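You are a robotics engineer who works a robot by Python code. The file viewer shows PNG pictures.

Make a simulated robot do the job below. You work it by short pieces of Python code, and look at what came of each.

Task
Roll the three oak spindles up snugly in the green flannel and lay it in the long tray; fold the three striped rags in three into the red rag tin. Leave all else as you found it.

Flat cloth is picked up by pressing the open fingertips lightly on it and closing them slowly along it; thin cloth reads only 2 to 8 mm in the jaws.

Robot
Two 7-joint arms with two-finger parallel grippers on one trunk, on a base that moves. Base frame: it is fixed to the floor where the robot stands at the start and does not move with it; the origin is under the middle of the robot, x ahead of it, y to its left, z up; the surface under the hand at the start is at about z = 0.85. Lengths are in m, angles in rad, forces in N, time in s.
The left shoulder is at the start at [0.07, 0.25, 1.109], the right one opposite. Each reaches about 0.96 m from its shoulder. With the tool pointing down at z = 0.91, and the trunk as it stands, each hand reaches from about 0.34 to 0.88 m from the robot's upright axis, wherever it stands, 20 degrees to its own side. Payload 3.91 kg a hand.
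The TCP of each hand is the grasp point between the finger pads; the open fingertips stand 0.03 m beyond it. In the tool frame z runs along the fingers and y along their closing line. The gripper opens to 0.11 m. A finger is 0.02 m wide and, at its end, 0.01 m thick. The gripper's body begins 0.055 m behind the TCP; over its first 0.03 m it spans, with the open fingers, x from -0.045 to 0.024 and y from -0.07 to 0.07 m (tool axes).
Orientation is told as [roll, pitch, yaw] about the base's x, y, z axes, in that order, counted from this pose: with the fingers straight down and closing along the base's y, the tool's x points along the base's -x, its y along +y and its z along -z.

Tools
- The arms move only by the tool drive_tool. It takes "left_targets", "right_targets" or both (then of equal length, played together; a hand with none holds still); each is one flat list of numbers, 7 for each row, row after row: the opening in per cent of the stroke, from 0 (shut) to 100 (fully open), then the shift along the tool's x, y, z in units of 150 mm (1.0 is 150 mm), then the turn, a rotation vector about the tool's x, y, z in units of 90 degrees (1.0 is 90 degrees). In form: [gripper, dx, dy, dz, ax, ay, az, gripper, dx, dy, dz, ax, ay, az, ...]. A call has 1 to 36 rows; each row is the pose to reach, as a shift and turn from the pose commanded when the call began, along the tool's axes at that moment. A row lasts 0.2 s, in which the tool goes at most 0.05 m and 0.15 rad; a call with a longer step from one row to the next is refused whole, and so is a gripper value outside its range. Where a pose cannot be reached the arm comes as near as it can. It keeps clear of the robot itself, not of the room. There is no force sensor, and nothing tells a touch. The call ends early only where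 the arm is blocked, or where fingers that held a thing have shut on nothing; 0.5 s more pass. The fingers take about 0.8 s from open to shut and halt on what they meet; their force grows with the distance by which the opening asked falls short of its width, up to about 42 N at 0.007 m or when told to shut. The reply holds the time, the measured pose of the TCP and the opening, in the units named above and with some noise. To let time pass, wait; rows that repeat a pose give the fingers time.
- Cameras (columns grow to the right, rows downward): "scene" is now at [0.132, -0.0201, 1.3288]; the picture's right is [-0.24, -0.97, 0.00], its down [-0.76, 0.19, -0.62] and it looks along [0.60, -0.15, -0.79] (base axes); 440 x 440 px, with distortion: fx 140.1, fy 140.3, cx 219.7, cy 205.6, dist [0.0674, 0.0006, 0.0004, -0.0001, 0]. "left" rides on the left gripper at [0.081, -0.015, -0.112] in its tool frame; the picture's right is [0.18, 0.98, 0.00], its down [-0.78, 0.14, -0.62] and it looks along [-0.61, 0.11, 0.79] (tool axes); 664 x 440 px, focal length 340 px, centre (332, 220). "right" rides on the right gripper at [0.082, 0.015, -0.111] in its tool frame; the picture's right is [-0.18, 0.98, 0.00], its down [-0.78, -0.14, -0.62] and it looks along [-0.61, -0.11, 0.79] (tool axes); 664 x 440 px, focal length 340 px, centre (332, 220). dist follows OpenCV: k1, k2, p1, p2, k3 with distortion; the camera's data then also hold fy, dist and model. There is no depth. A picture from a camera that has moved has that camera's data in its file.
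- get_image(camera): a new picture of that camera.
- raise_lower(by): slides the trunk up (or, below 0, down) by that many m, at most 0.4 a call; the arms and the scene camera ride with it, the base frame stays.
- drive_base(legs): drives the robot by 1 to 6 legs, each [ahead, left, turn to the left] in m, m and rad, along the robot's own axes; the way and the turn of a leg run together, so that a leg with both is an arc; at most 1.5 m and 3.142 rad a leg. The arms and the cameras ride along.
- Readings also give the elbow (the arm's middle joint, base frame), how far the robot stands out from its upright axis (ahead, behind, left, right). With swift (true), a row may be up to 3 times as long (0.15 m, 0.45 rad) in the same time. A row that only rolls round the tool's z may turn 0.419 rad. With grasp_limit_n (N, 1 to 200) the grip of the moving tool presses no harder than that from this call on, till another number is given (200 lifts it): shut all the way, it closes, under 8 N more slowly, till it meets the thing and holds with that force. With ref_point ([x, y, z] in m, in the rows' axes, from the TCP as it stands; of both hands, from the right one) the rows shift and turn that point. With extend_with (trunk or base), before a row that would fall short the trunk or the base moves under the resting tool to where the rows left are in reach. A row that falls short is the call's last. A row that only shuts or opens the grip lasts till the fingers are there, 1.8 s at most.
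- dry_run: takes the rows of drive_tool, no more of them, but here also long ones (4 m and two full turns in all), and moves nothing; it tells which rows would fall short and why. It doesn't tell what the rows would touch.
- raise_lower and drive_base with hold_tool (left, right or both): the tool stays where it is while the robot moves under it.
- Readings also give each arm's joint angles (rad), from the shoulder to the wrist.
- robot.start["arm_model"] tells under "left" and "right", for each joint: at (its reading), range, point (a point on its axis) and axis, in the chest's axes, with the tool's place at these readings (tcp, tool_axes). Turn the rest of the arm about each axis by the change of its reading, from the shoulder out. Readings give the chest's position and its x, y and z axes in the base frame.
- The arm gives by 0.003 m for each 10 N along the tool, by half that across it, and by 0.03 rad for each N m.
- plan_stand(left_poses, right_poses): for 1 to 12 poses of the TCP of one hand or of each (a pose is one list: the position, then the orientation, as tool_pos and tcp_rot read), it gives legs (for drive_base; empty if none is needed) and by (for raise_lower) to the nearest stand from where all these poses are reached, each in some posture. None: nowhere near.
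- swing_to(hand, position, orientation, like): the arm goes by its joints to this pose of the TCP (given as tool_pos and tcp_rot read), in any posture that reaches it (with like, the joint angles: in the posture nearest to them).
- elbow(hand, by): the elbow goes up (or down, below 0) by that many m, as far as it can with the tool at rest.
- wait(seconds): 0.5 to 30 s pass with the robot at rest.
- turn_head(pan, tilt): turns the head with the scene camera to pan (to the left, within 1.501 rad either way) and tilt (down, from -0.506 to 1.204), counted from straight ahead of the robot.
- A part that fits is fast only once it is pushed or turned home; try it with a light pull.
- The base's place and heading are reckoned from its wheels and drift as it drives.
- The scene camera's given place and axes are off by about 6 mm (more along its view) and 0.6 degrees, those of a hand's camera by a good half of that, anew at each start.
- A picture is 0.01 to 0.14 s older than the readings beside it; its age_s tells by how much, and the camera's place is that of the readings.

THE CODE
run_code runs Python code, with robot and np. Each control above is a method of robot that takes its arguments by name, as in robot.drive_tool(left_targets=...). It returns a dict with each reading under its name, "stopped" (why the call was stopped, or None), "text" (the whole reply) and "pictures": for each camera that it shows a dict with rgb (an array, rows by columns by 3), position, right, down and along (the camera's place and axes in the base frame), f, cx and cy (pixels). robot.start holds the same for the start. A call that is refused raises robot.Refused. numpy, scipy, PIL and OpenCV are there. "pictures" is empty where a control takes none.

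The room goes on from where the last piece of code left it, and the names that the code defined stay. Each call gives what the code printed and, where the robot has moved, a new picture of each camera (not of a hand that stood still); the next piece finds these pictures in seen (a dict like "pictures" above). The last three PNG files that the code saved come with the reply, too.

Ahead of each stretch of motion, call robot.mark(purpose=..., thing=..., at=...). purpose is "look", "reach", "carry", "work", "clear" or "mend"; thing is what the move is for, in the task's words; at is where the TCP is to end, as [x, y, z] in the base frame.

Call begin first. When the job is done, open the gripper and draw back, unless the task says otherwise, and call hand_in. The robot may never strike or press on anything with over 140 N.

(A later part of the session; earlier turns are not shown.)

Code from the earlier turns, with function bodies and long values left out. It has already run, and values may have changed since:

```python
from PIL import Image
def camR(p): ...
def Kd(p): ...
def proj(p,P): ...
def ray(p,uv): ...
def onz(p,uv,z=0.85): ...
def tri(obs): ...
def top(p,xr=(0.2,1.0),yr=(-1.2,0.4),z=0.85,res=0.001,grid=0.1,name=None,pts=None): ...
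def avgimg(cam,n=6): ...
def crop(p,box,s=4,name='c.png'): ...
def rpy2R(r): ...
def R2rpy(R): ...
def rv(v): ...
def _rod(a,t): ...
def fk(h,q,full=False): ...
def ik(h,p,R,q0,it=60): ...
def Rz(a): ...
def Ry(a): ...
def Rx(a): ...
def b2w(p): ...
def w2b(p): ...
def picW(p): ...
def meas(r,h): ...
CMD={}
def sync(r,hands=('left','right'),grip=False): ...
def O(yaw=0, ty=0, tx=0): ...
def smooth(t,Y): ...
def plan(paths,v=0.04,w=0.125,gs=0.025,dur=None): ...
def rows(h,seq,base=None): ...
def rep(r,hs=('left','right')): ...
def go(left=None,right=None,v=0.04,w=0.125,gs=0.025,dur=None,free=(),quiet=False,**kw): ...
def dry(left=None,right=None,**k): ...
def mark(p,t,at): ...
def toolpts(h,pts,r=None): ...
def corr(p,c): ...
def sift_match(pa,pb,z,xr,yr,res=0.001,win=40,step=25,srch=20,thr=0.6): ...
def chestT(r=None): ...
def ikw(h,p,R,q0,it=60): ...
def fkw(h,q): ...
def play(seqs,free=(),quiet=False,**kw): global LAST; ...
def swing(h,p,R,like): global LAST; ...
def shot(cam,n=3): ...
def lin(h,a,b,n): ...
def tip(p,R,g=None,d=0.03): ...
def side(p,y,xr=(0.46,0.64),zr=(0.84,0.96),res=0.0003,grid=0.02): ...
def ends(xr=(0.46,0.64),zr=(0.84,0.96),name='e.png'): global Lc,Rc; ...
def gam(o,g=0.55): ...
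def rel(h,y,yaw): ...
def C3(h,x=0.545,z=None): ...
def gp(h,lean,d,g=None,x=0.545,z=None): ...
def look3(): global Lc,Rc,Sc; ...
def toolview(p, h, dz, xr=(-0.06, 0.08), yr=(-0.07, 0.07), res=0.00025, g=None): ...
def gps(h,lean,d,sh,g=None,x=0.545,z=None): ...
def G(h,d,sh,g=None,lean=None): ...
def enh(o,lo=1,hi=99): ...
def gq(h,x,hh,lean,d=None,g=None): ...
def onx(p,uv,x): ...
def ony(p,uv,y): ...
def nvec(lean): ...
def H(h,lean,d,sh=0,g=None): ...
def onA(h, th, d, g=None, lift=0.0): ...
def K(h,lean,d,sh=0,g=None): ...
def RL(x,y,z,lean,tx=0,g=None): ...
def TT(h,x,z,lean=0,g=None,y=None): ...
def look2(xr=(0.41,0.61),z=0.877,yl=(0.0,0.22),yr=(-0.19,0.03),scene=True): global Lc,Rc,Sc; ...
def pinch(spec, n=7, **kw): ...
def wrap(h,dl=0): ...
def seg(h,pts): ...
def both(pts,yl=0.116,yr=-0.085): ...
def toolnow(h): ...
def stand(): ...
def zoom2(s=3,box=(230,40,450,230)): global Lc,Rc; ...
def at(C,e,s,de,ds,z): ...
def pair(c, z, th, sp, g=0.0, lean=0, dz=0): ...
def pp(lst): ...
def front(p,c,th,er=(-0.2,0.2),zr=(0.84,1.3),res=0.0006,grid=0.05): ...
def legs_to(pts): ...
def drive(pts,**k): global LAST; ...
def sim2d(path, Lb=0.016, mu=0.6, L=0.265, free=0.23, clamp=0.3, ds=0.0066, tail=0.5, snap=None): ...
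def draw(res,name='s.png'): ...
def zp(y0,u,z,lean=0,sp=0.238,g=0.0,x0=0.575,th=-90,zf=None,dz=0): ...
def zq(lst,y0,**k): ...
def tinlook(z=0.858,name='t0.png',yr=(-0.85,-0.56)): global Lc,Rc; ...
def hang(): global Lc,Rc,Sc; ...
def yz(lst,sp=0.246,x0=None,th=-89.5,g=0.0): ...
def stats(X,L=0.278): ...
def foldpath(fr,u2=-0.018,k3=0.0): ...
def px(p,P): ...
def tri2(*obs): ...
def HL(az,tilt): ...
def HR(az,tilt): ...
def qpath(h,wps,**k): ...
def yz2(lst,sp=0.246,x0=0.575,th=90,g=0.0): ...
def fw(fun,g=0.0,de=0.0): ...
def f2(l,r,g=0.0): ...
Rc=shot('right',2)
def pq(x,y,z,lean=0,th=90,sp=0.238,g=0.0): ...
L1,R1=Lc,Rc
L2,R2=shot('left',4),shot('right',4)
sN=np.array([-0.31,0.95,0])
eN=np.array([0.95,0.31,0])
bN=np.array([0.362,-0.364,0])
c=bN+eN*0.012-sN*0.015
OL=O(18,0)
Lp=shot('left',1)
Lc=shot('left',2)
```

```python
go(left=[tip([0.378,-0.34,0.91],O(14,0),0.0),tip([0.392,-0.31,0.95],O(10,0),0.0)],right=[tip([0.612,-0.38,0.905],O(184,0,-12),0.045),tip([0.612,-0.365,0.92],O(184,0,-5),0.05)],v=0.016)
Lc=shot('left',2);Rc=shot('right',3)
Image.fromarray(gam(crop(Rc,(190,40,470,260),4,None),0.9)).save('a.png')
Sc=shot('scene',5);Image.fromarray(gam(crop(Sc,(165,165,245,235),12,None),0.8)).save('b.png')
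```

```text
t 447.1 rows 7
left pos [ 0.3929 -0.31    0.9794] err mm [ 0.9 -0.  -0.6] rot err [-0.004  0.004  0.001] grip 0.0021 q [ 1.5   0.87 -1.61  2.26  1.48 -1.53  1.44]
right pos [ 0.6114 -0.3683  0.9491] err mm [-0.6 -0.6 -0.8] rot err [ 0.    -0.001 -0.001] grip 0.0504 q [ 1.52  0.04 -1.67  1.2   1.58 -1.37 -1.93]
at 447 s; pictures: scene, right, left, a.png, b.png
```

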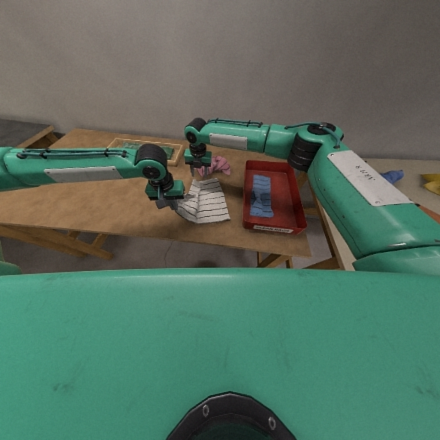

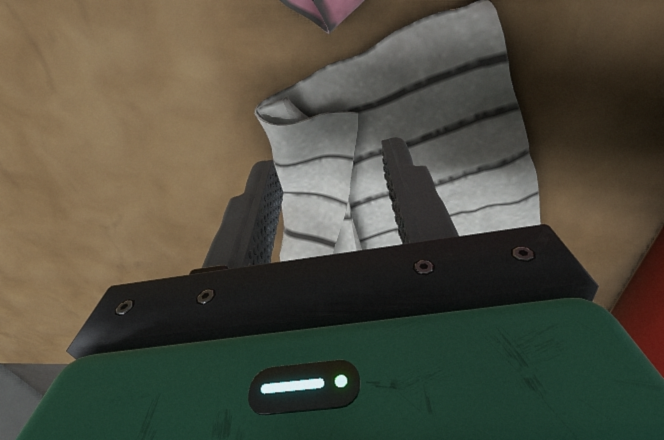

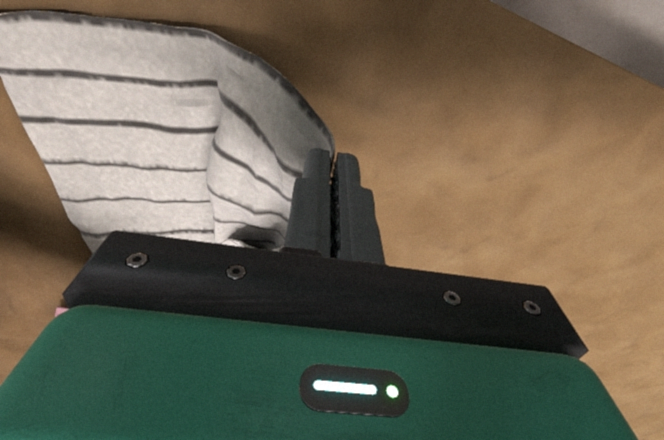

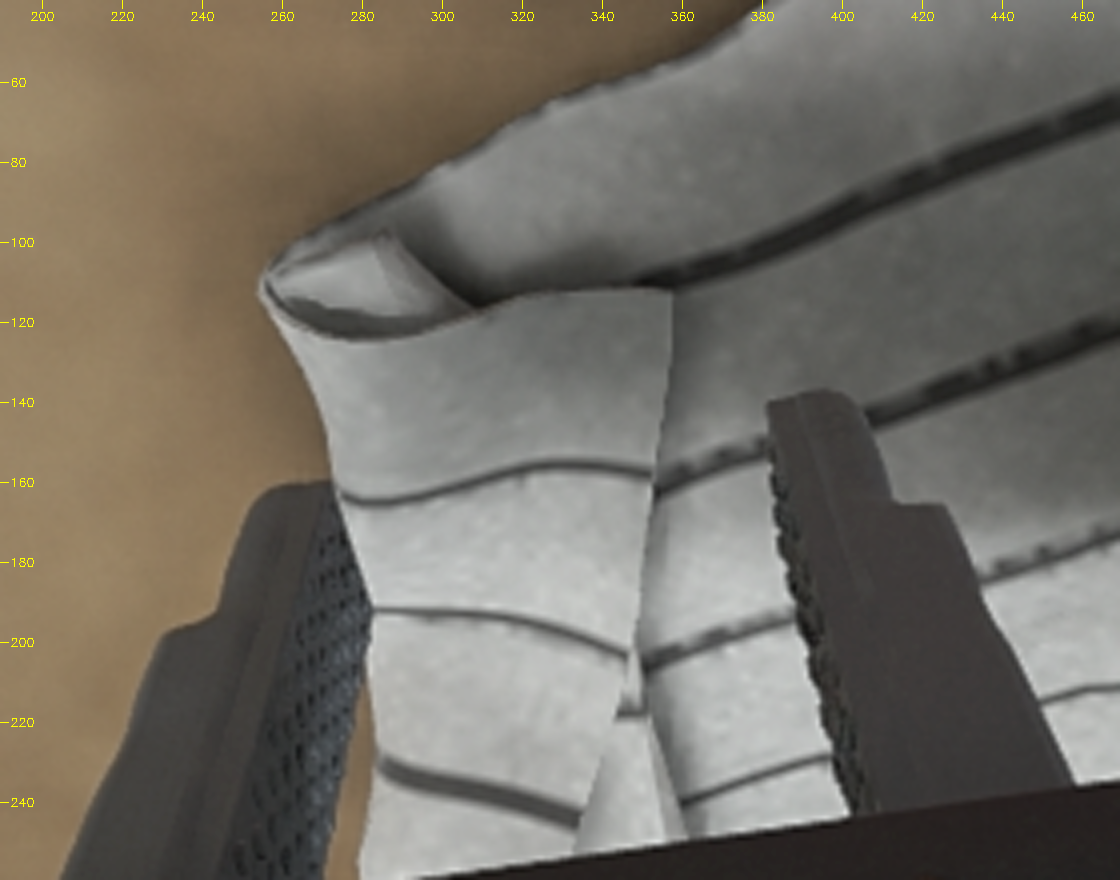

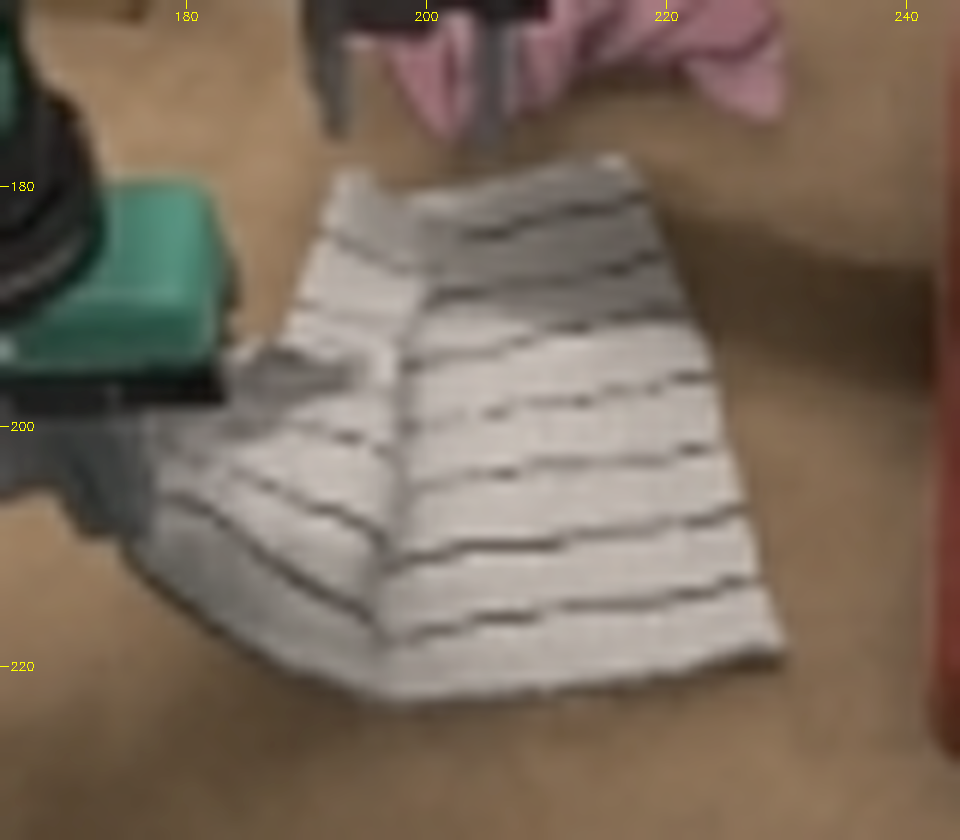

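```python
for n,uv in [('F',(357,112)),('s1',(353,158)),('s2',(346,203)),('s3',(335,246)),('kink',(346,218)),('rollend',(254,110)),('fold s1',(274,163)),('fold s2',(282,191)),('fold s3',(284,230)),('out',(361,249))]:
    print(n,[onz(Rc,uv,z)[0].round(3)[:2] for z in (0.857,0.875,0.895)])
for n,a,b in [('F',(357,112),(201.5,184)),('s1',(353,158),(199.5,187.3)),('s2',(346,203),(197,191.5)),('s3',(335,246),(194.5,195))]:
    X,e=tri([(Rc,a),(Sc,b)]);print(n,X.round(4),e)
Sc=shot('scene',8);Image.fromarray(gam(crop(Sc,(175,175,215,215),24,None),1.3)).save('b.png')
Image.fromarray(gam(top(Rc,xr=(0.48,0.68),yr=(-0.48,-0.28),z=0.86,res=0.00025,grid=0.02),1.1)).save('t0.png')
```

```text
F [array([ 0.613, -0.377]), array([ 0.62 , -0.378]), array([ 0.628, -0.379])]
s1 [array([ 0.582, -0.372]), array([ 0.592, -0.373]), array([ 0.603, -0.375])]
s2 [array([ 0.545, -0.364]), array([ 0.558, -0.366]), array([ 0.572, -0.369])]
s3 [array([ 0.502, -0.352]), array([ 0.519, -0.355]), array([ 0.537, -0.358])]
kink [array([ 0.531, -0.363]), array([ 0.545, -0.365]), array([ 0.561, -0.368])]
rollend [array([ 0.619, -0.313]), array([ 0.626, -0.319]), array([ 0.633, -0.327])]
fold s1 [array([ 0.581, -0.317]), array([ 0.591, -0.323]), array([ 0.602, -0.33 ])]
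fold s2 [array([ 0.558, -0.318]), array([ 0.57 , -0.324]), array([ 0.583, -0.331])]
fold s3 [array([ 0.52 , -0.312]), array([ 0.536, -0.319]), array([ 0.553, -0.326])]
out [array([ 0.498, -0.373]), array([ 0.515, -0.374]), array([ 0.534, -0.376])]
F [ 0.6125 -0.3722  0.8576] [array([-7.3,  2.2]), array([0.9, 0. ])]
s1 [ 0.5839 -0.3679  0.8626] [array([-7. ,  1.9]), array([0.9, 0.1])]
s2 [ 0.551  -0.3615  0.8668] [array([-5.5,  1.4]), array([0.8, 0.1])]
s3 [ 0.52   -0.3541  0.8769] [array([-1.4,  0.4]), array([0.2, 0. ])]
at 447 s; pictures: b.png, t0.png
```

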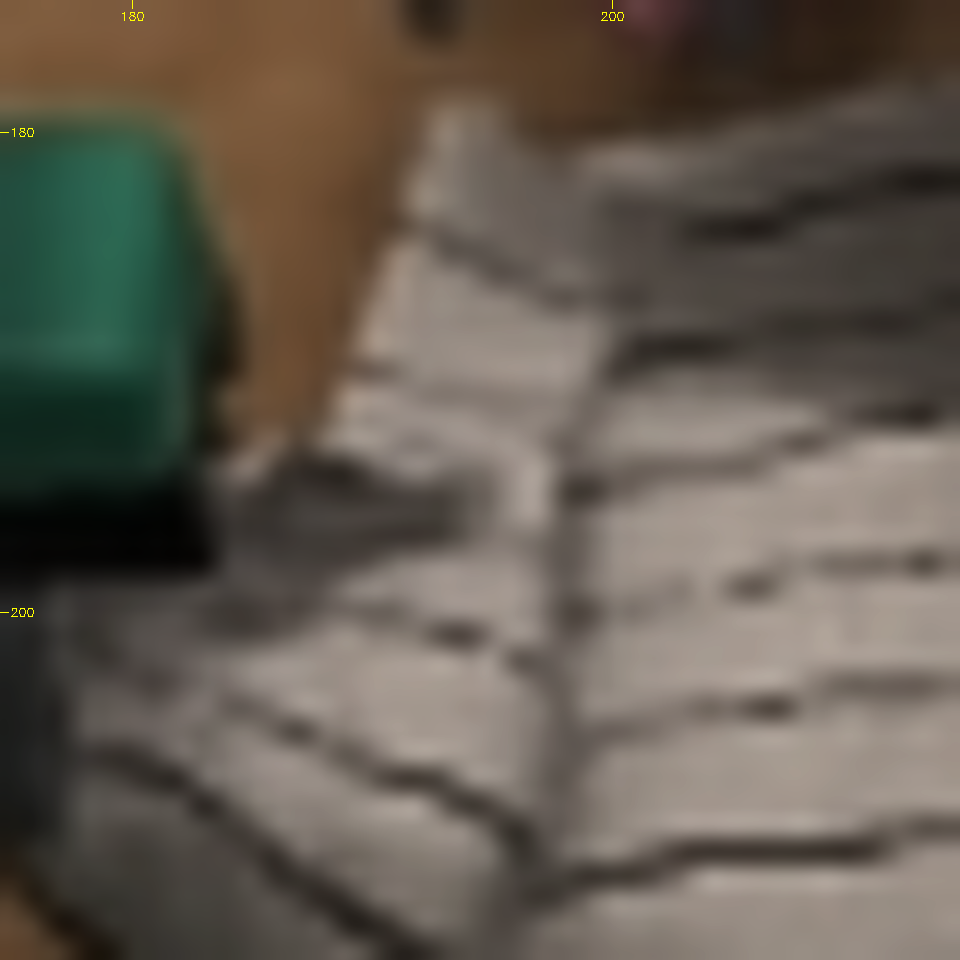

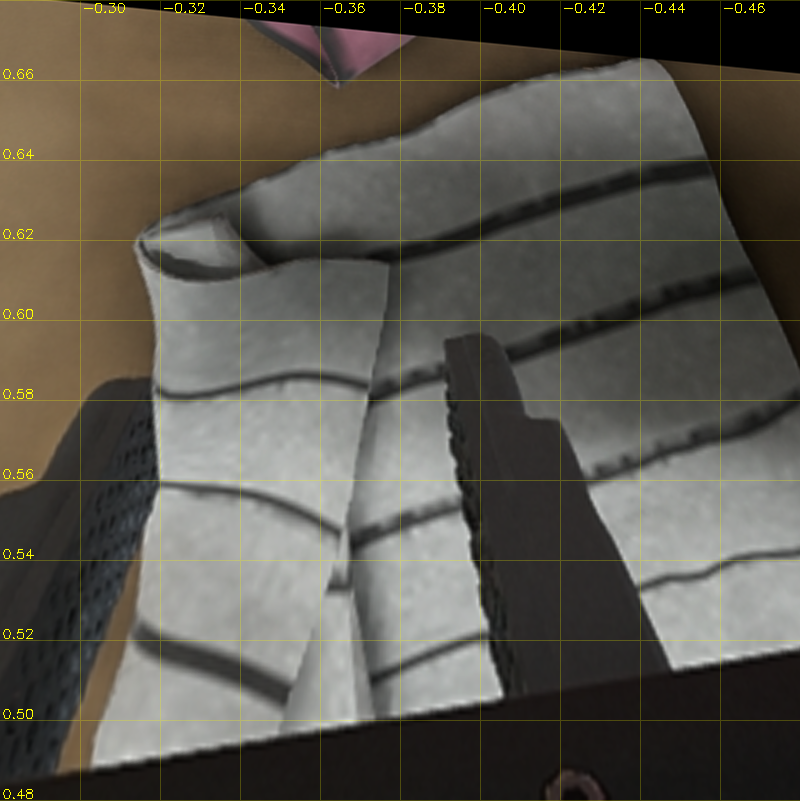

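```python
OR=O(171,0);dF=np.array([0.156,0.988,0]);F0=np.array([0.602,-0.3752,0])
def page(a,b,z):
    c=F0+dF*(a+b)/2;return tip([c[0],c[1],z],OR,b-a)
mark('mend','hem corner of the white striped rag',[0.608,-0.33,0.92])
go(right=[page(-0.008,0.070,0.885),page(-0.007,0.070,0.8550)],v=[0.025,0.012])
go(right=[page(0.005,0.070,0.8552),page(0.010,0.070,0.865),page(0.018,0.069,0.877)],dur=[2,2,2])
Rc=shot('right',3)
Image.fromarray(gam(crop(Rc,(190,40,470,260),4,None),0.9)).save('a.png')
Sc=shot('scene',5);Image.fromarray(gam(crop(Sc,(175,165,225,215),19,None),1.1)).save('b.png')
```

```text
t 449.1 rows 5
right pos [ 0.6068 -0.3432  0.8843] err mm [-0.1  0.8 -0.7] rot err [-0.003 -0.002 -0.   ] grip 0.0771 q [ 1.45 -0.09 -1.75  1.02  1.55 -1.36 -1.73]
t 450.6 rows 6
right pos [ 0.6093 -0.3319  0.9066] err mm [ 0.5  0.3 -0.4] rot err [ 0.001  0.005 -0.   ] grip 0.0497 q [ 1.47 -0.11 -1.72  0.99  1.56 -1.4  -1.74]
at 451 s; pictures: scene, right, a.png, b.png
```

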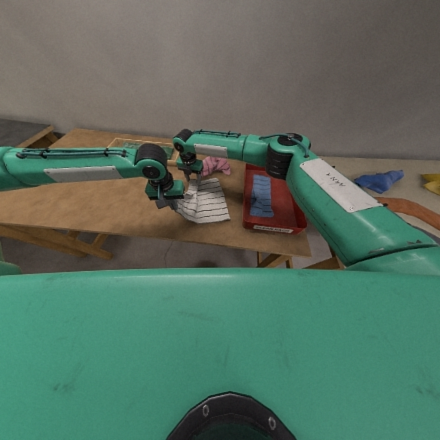

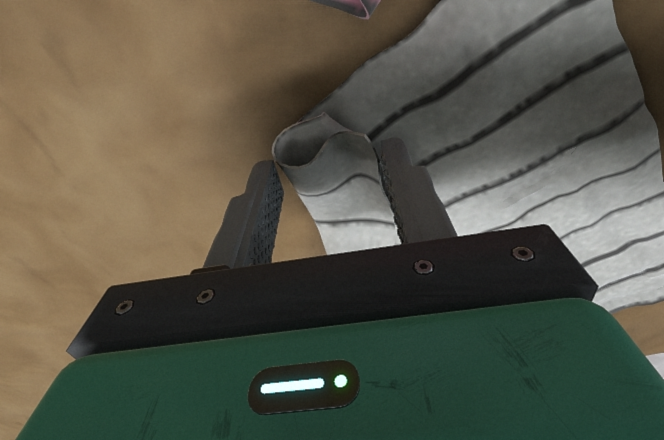

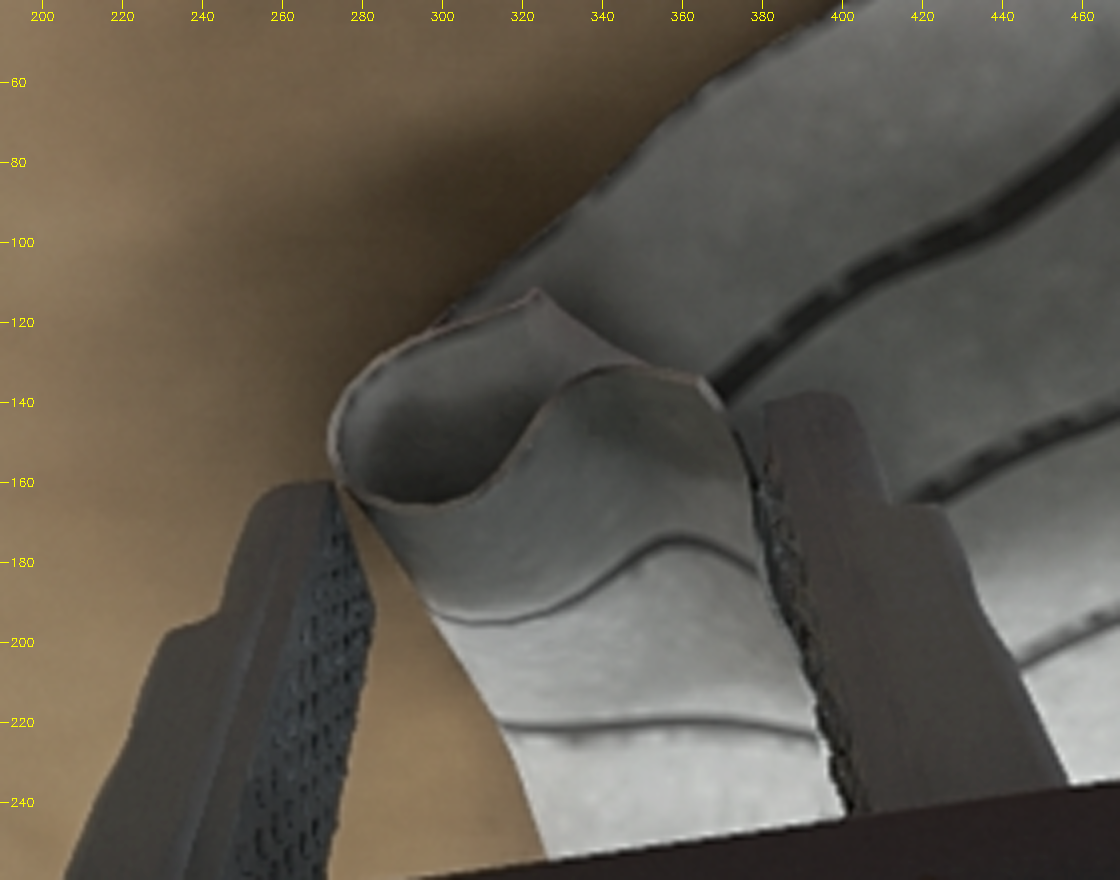

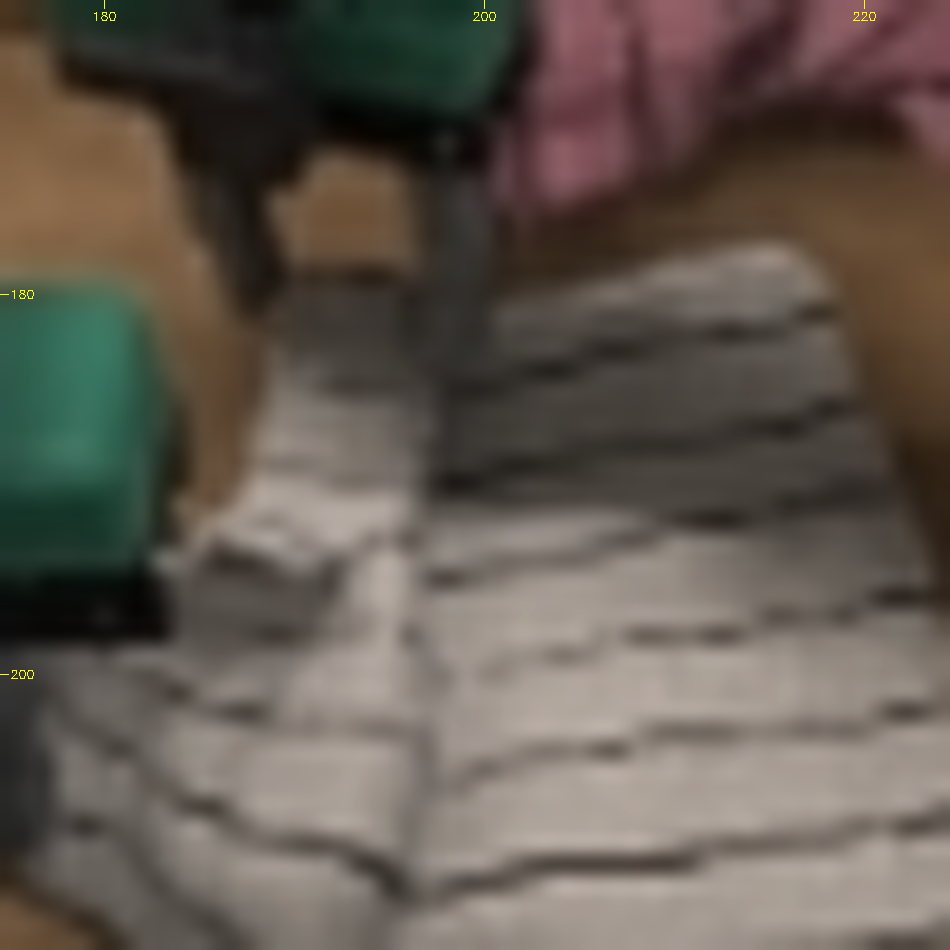

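```python
import inspect
for h in ('left','right'):
    p,R,g=CMD[h]; print(h,np.round(p,4),np.round(tip(p,R,g),4),g)
print(stand())
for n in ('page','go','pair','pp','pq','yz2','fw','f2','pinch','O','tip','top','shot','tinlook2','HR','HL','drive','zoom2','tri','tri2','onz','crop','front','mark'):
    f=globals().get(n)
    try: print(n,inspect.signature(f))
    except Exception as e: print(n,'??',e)
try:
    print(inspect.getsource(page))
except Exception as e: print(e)
print(list(seen.keys()))
```

```text
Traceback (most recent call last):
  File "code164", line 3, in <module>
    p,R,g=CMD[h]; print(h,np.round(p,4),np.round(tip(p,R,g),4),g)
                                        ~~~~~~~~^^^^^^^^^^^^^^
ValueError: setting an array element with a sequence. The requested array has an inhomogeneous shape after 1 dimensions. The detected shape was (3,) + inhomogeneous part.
at 451 s; pictures: none, as the robot has not moved
```

```python
for h in ('left','right'):
    p,R,g=CMD[h]; print(h,np.round(p,4),g); print(np.round(R,3))
print(stand())
print(list(seen.keys()))
print(page(0.018,0.069,0.877))
```

```text
left [ 0.392 -0.31   0.98 ] 0.0
[[-0.985 -0.174  0.   ]
 [-0.174  0.985  0.   ]
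 [ 0.     0.    -1.   ]]
right [ 0.6088 -0.3322  0.907 ] 0.051
[[ 0.988 -0.156  0.   ]
 [-0.156 -0.988  0.   ]
 [ 0.     0.    -1.   ]]
(array([-0.0154, -0.5497]), 0.12899999999999998)
['scene', 'right', 'left']
(array([ 0.6088, -0.3322,  0.907 ]), array([[ 0.9877, -0.1564,  0.    ],
       [-0.1564, -0.9877,  0.    ],
       [ 0.    ,  0.    , -1.    ]]), 0.051000000000000004)
at 451 s; pictures: none, as the robot has not moved
```

```python
from PIL import Image
pr=shot('right',4); pl=shot('left',4); ps=shot('scene',4)
Image.fromarray(np.asarray(pr['rgb']).astype(np.uint8)).resize((1328,880),Image.LANCZOS).save('r.png')
Image.fromarray(np.asarray(pl['rgb']).astype(np.uint8)).resize((1328,880),Image.LANCZOS).save('l.png')
Image.fromarray(np.asarray(ps['rgb']).astype(np.uint8)).resize((1100,1100),Image.LANCZOS).save('s.png')
```

```text
at 451 s; pictures: r.png, l.png, s.png
```

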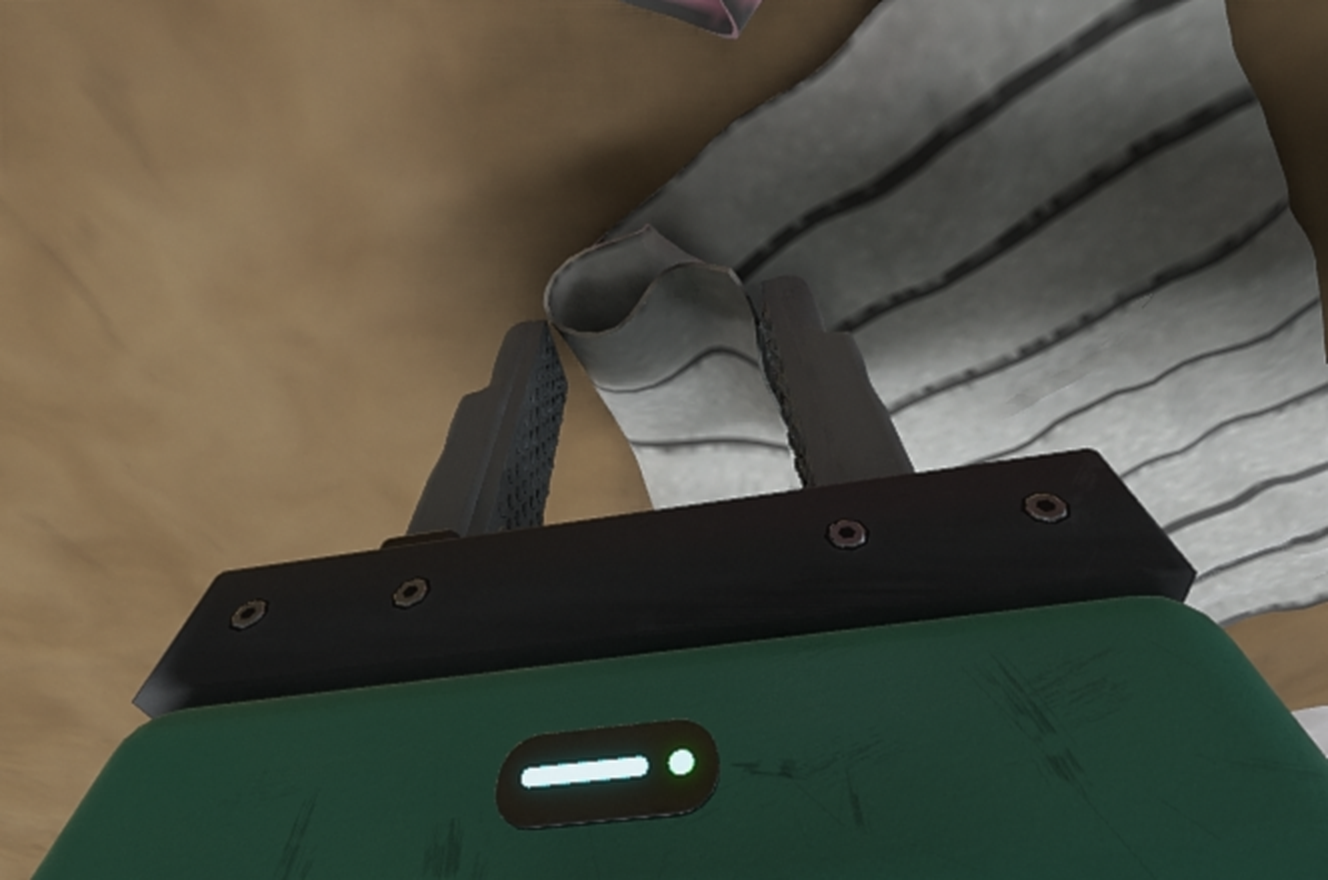

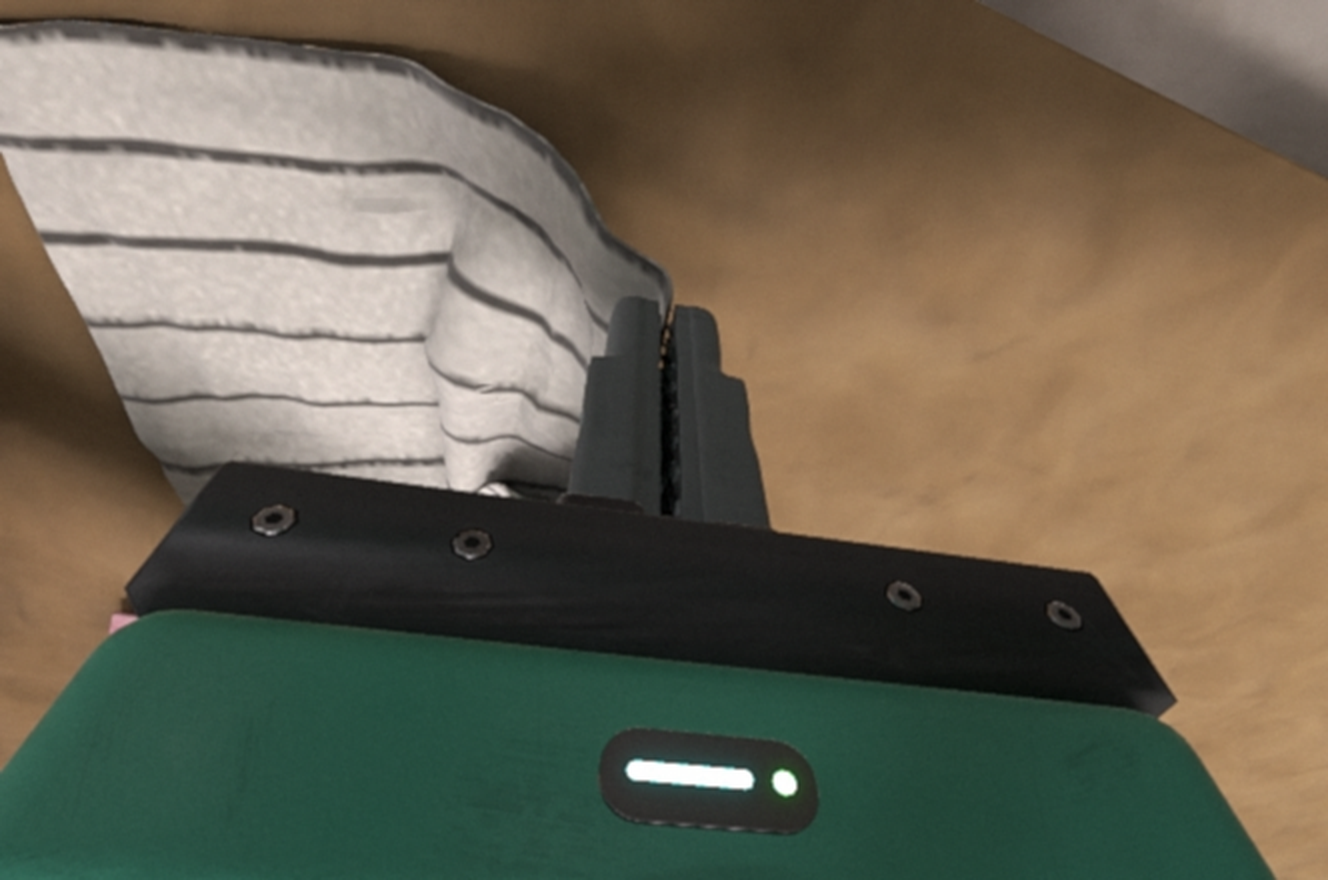

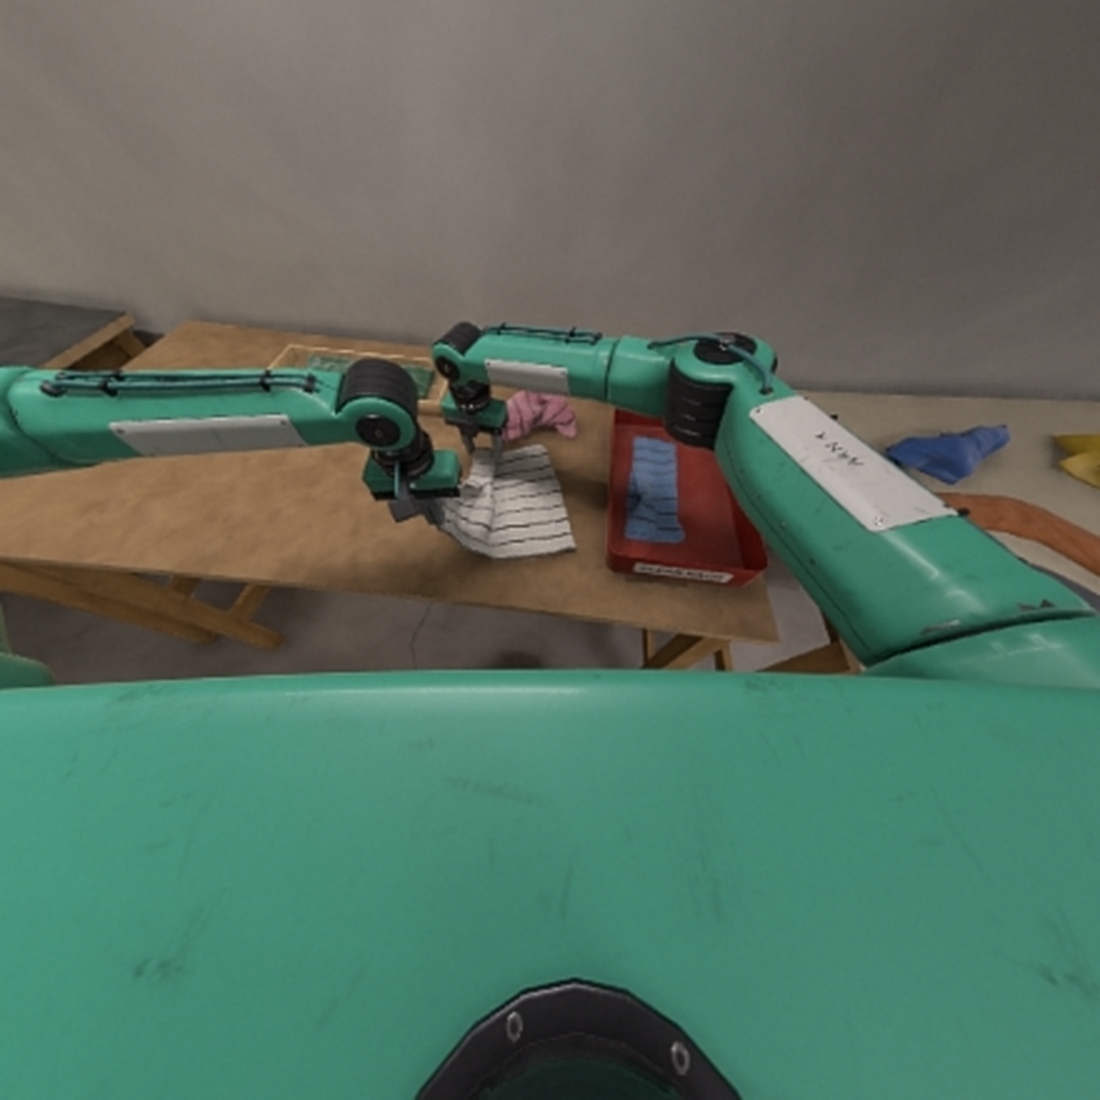

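```python
mark('reach','white striped rag',[0.61,-0.325,0.915])
r=go(right=[page(0.027,0.068,0.880),page(0.035,0.067,0.884)],v=0.005)
Rc=shot('right',3)
crop(Rc,(230,70,450,260),5,'c.png')
print(r['text'][:600] if isinstance(r,dict) else r)
```

```text
t 451.7 rows 3
right pos [ 0.6104 -0.3239  0.9138] err mm [ 0.4  0.9 -0.2] rot err [-0.001  0.    -0.   ] grip 0.0319 q [ 1.47 -0.13 -1.72  0.96  1.56 -1.41 -1.75]
time: 451.7
left_tool_pos: [0.5337, -0.6617, 0.9799]
left_tcp_rot: [-0.003, 0.005, 0.398]
left_gripper_width: 0.0021
left_joint angles: [1.503, 0.867, -1.606, 2.255, 1.482, -1.531, 1.44]
left_elbow: [0.326, -0.355, 1.1891]
right_tool_pos: [0.7491, -0.6276, 0.9138]
right_tcp_rot: [0.001, 0.0, -3.077]
right_gripper_width: 0.0319
right_joint angles: [1.473, -0.134, -1.716, 0.962, 1.564, -1.407, -1.752]
right_elbow: [0.682, -0.9901, 1.1671]
right joints allow a turn about the tool's z of: [4.712, -1.222]
trunk travel left (down, up): [-0.644, 0.296]
robot x, y, heading: [0.1884, -0.9856, 0.351]
st
at 452 s; pictures: scene, right, c.png
```

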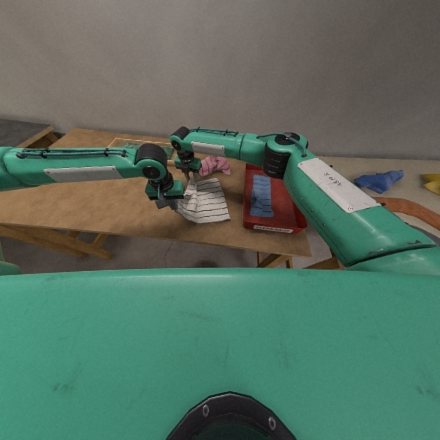

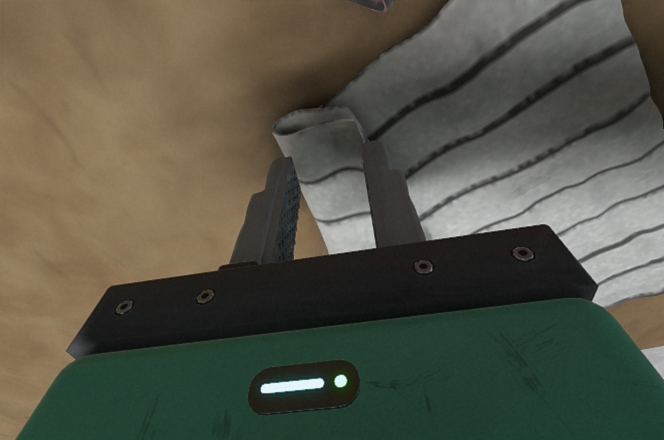

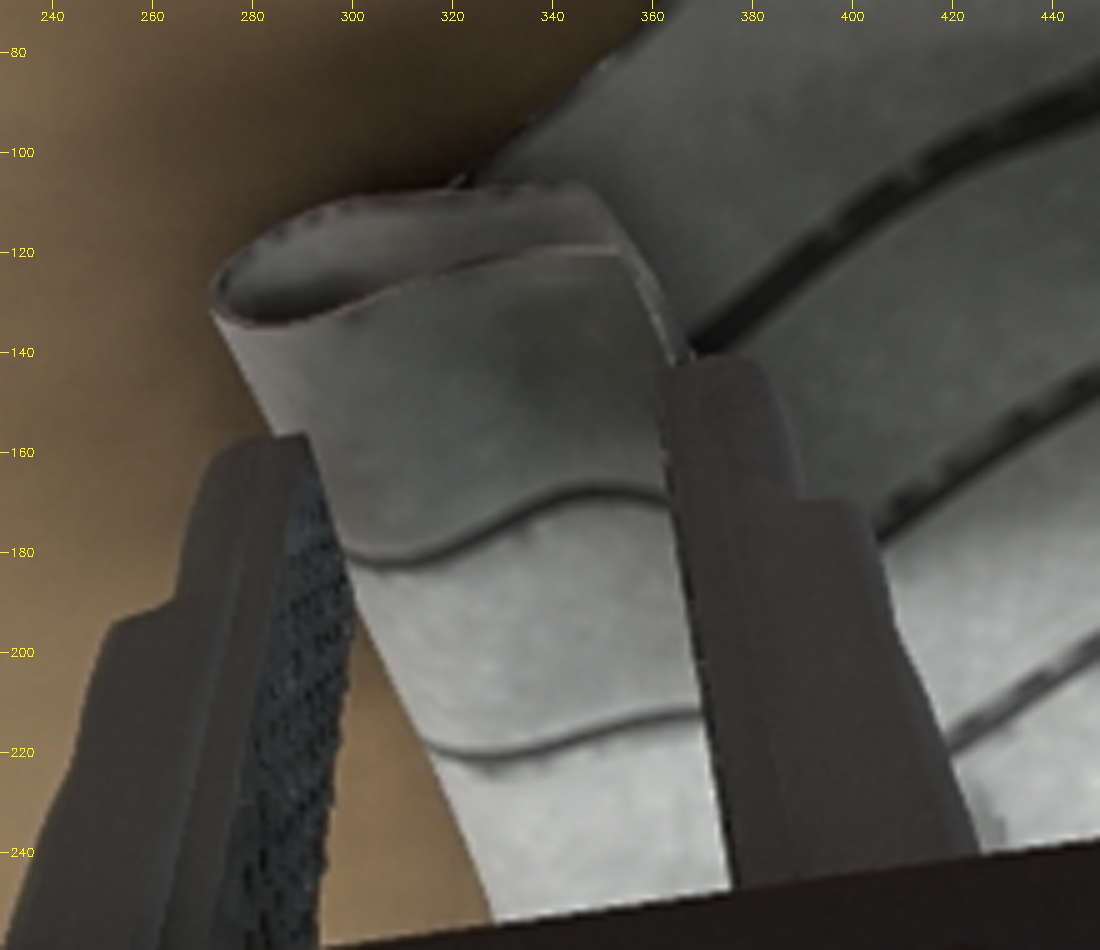

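```python
pts={'edge':[(354,119),(352,168),(362,212)],'roll':[(274,133),(299,181),(316,219)],'mid':[(318,125),(325,175),(338,217)]}
for k,v in pts.items():
    for z in (0.86,0.87,0.88,0.89):
        P=[onz(Rc,uv,z) for uv in v]; print(k,z,[np.round(p[:2],3) for p in P],np.round([np.linalg.norm(P[i+1]-P[i]) for i in range(2)],4))
for z in (0.855,0.865,0.875): print(z,onz(Rc,(348,107),z).round(3),onz(Rc,(322,106),z).round(3))
# table stripes
print([onz(Rc,uv,0.855).round(3) for uv in [(370,138),(406,177),(420,220),(450,85),(450,145),(450,198)]])
print('fingertip',[onz(Rc,uv,0.884).round(3) for uv in [(362,143),(291,157)]])
ps=shot('scene',5);crop(ps,(150,130,250,230),10,'s.png')
Lc=shot('left',3);crop(Lc,(170,120,370,270),5,'l.png')
```

```text
edge 0.86 [array([[ 0.62, -0.34,  0.86]]), array([[ 0.593, -0.331,  0.86 ]]), array([[ 0.561, -0.327,  0.86 ]])] [0.0283 0.0317]
edge 0.87 [array([[ 0.624, -0.341,  0.87 ]]), array([[ 0.599, -0.332,  0.87 ]]), array([[ 0.569, -0.329,  0.87 ]])] [0.0266 0.0298]
edge 0.88 [array([[ 0.628, -0.341,  0.88 ]]), array([[ 0.604, -0.333,  0.88 ]]), array([[ 0.576, -0.33 ,  0.88 ]])] [0.0249 0.0279]
edge 0.89 [array([[ 0.632, -0.342,  0.89 ]]), array([[ 0.61 , -0.334,  0.89 ]]), array([[ 0.584, -0.332,  0.89 ]])] [0.0232 0.026 ]
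roll 0.86 [array([[ 0.626, -0.299,  0.86 ]]), array([[ 0.595, -0.3  ,  0.86 ]]), array([[ 0.566, -0.299,  0.86 ]])] [0.0313 0.0292]
roll 0.87 [array([[ 0.63 , -0.302,  0.87 ]]), array([[ 0.6  , -0.303,  0.87 ]]), array([[ 0.573, -0.302,  0.87 ]])] [0.0295 0.0275]
roll 0.88 [array([[ 0.633, -0.305,  0.88 ]]), array([[ 0.606, -0.306,  0.88 ]]), array([[ 0.58 , -0.305,  0.88 ]])] [0.0276 0.0257]
roll 0.89 [array([[ 0.637, -0.308,  0.89 ]]), array([[ 0.611, -0.309,  0.89 ]]), array([[ 0.587, -0.308,  0.89 ]])] [0.0257 0.024 ]
mid 0.86 [array([[ 0.623, -0.322,  0.86 ]]), array([[ 0.594, -0.315,  0.86 ]]), array([[ 0.563, -0.312,  0.86 ]])] [0.0298 0.0312]
mid 0.87 [array([[ 0.627, -0.323,  0.87 ]]), array([[ 0.599, -0.317,  0.87 ]]), array([[ 0.57 , -0.315,  0.87 ]])] [0.028  0.0293]
mid 0.88 [array([[ 0.63 , -0.325,  0.88 ]]), array([[ 0.605, -0.319,  0.88 ]]), array([[ 0.577, -0.317,  0.88 ]])] [0.0262 0.0275]
mid 0.89 [array([[ 0.634, -0.327,  0.89 ]]), array([[ 0.61 , -0.321,  0.89 ]]), array([[ 0.585, -0.319,  0.89 ]])] [0.0244 0.0256]
0.855 [[ 0.625 -0.339  0.855]] [[ 0.63  -0.326  0.855]]
0.865 [[ 0.628 -0.339  0.865]] [[ 0.633 -0.328  0.865]]
0.875 [[ 0.632 -0.34   0.875]] [[ 0.636 -0.329  0.875]]
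[array([[ 0.605, -0.345,  0.855]]), array([[ 0.574, -0.358,  0.855]]), array([[ 0.539, -0.36 ,  0.855]]), array([[ 0.619, -0.389,  0.855]]), array([[ 0.586, -0.385,  0.855]]), array([[ 0.55 , -0.381,  0.855]])]
fingertip [array([[ 0.617, -0.342,  0.884]]), array([[ 0.621, -0.308,  0.884]])]
at 452 s; pictures: s.png, l.png
```

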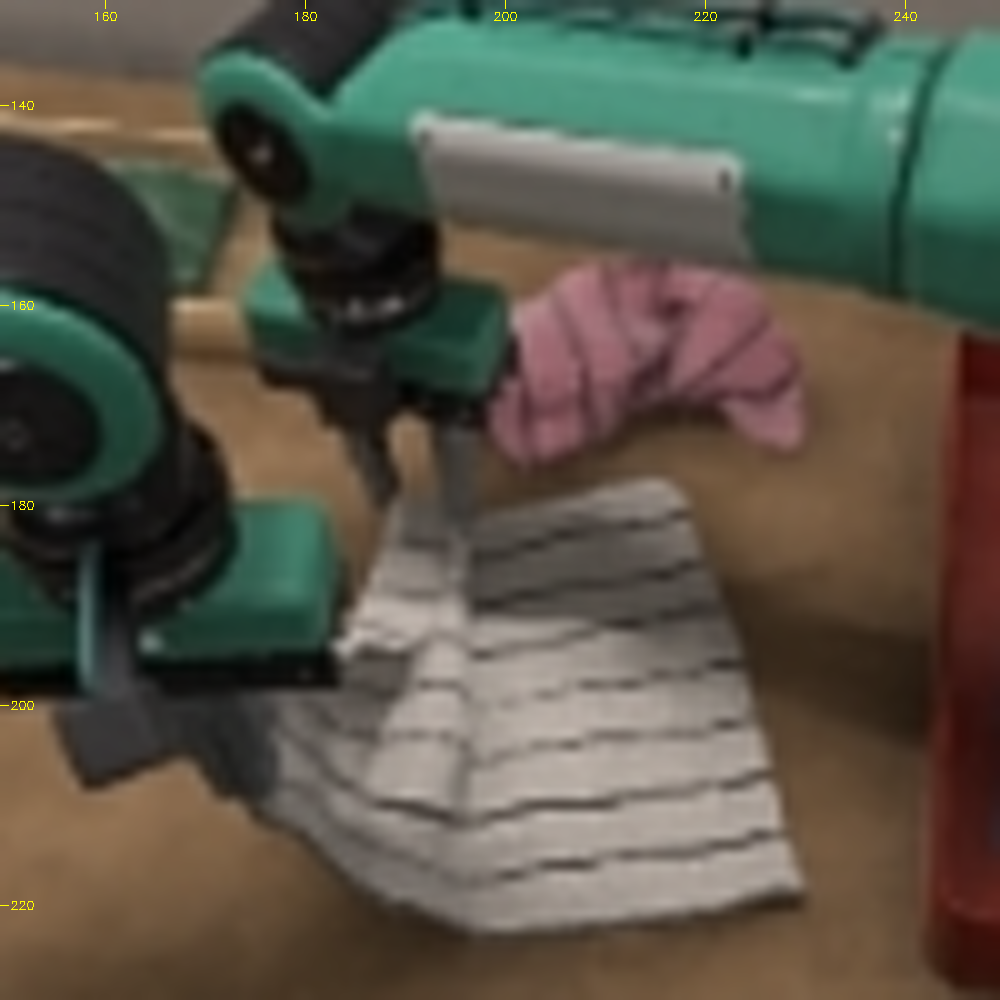

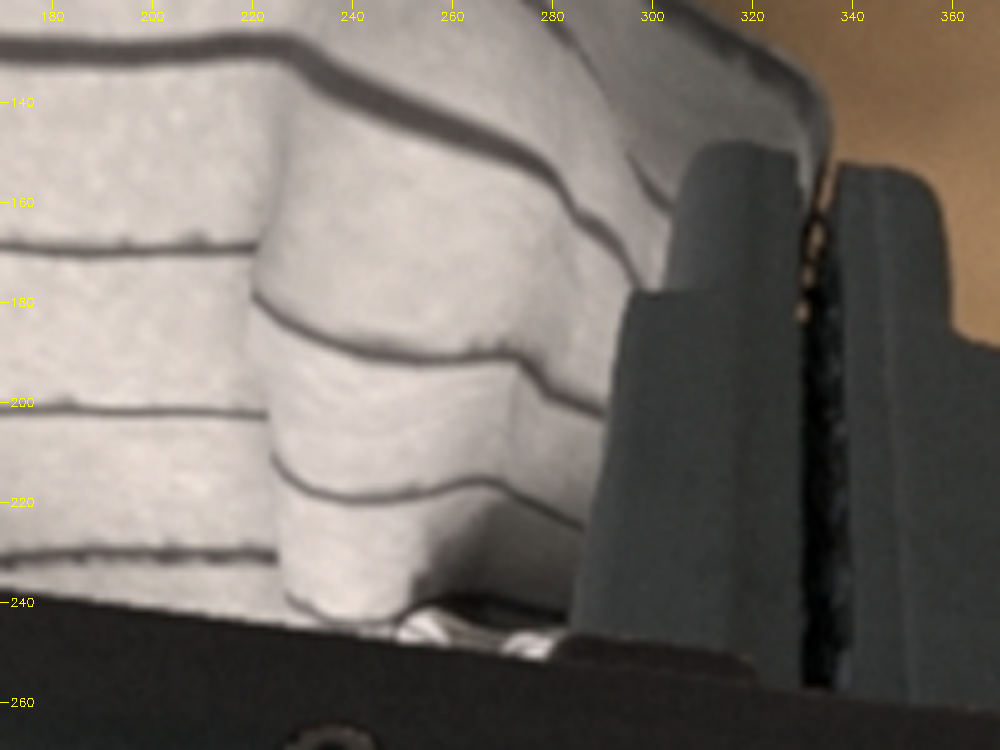

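```python
def pg(x,ya,yb,z,yaw=180):
    return tip([x,(ya+yb)/2,z],O(yaw),yb-ya)
W1=[pg(0.607,-0.353,-0.275,0.880,177),pg(0.607,-0.354,-0.262,0.866),pg(0.607,-0.352,-0.258,0.8568),pg(0.606,-0.335,-0.256,0.8568),pg(0.605,-0.318,-0.254,0.8568)]
r=dry(right=W1);print('every row is in reach' in r['text'])
mark('mend','white striped rag',[0.605,-0.286,0.887])
r=go(right=W1,v=0.009,gs=0.02)
Rc=shot('right',3)
crop(Rc,(200,50,480,260),4,'c.png')
```

```text
4 rows; every row is in reach
True
t 453.7 rows 8
right pos [ 0.6054 -0.2853  0.8862] err mm [ 0.4  0.7 -0.6] rot err [-0.007  0.004 -0.002] grip 0.0652 q [ 1.42 -0.27 -1.74  0.77  1.56 -1.39 -1.96]
at 454 s; pictures: scene, right, c.png
```

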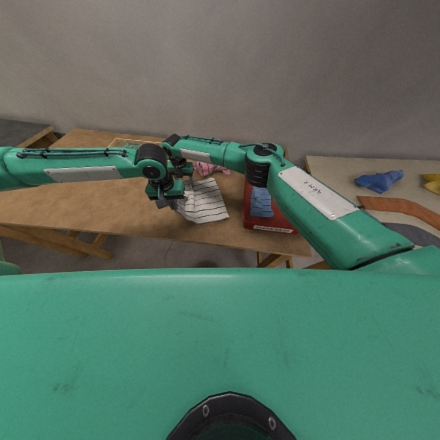

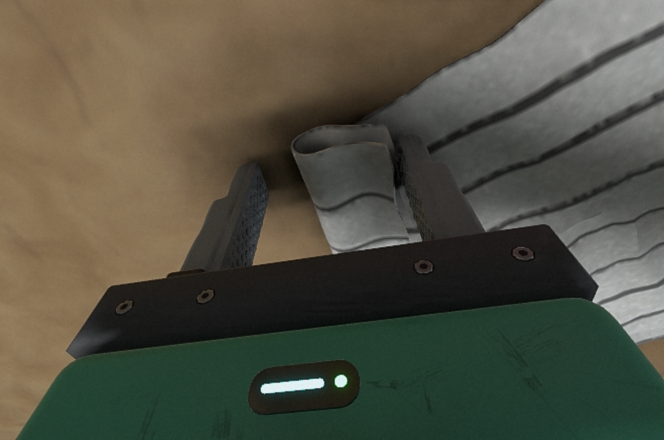

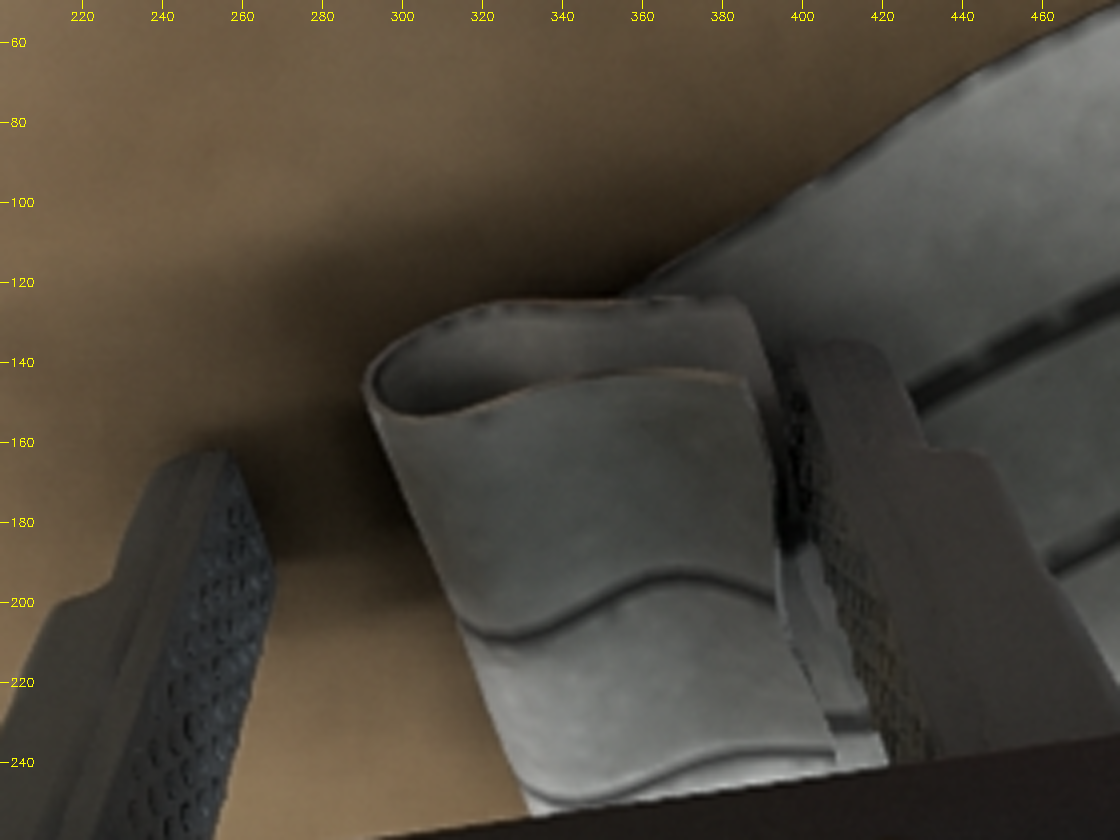

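```python
ps2=shot('scene',5)
a=top(ps,xr=(0.33,0.72),yr=(-0.58,-0.2),z=0.856,res=0.0006,grid=0.05);b=top(ps2,xr=(0.33,0.72),yr=(-0.58,-0.2),z=0.856,res=0.0006,grid=0.05)
Image.fromarray(np.hstack([a,b])).save('s.png')
Image.fromarray(gam(top(Rc,xr=(0.50,0.70),yr=(-0.52,-0.22),z=0.858,res=0.0003,grid=0.02),0.6)).save('t.png')
```

```text
at 454 s; pictures: s.png, t.png
```

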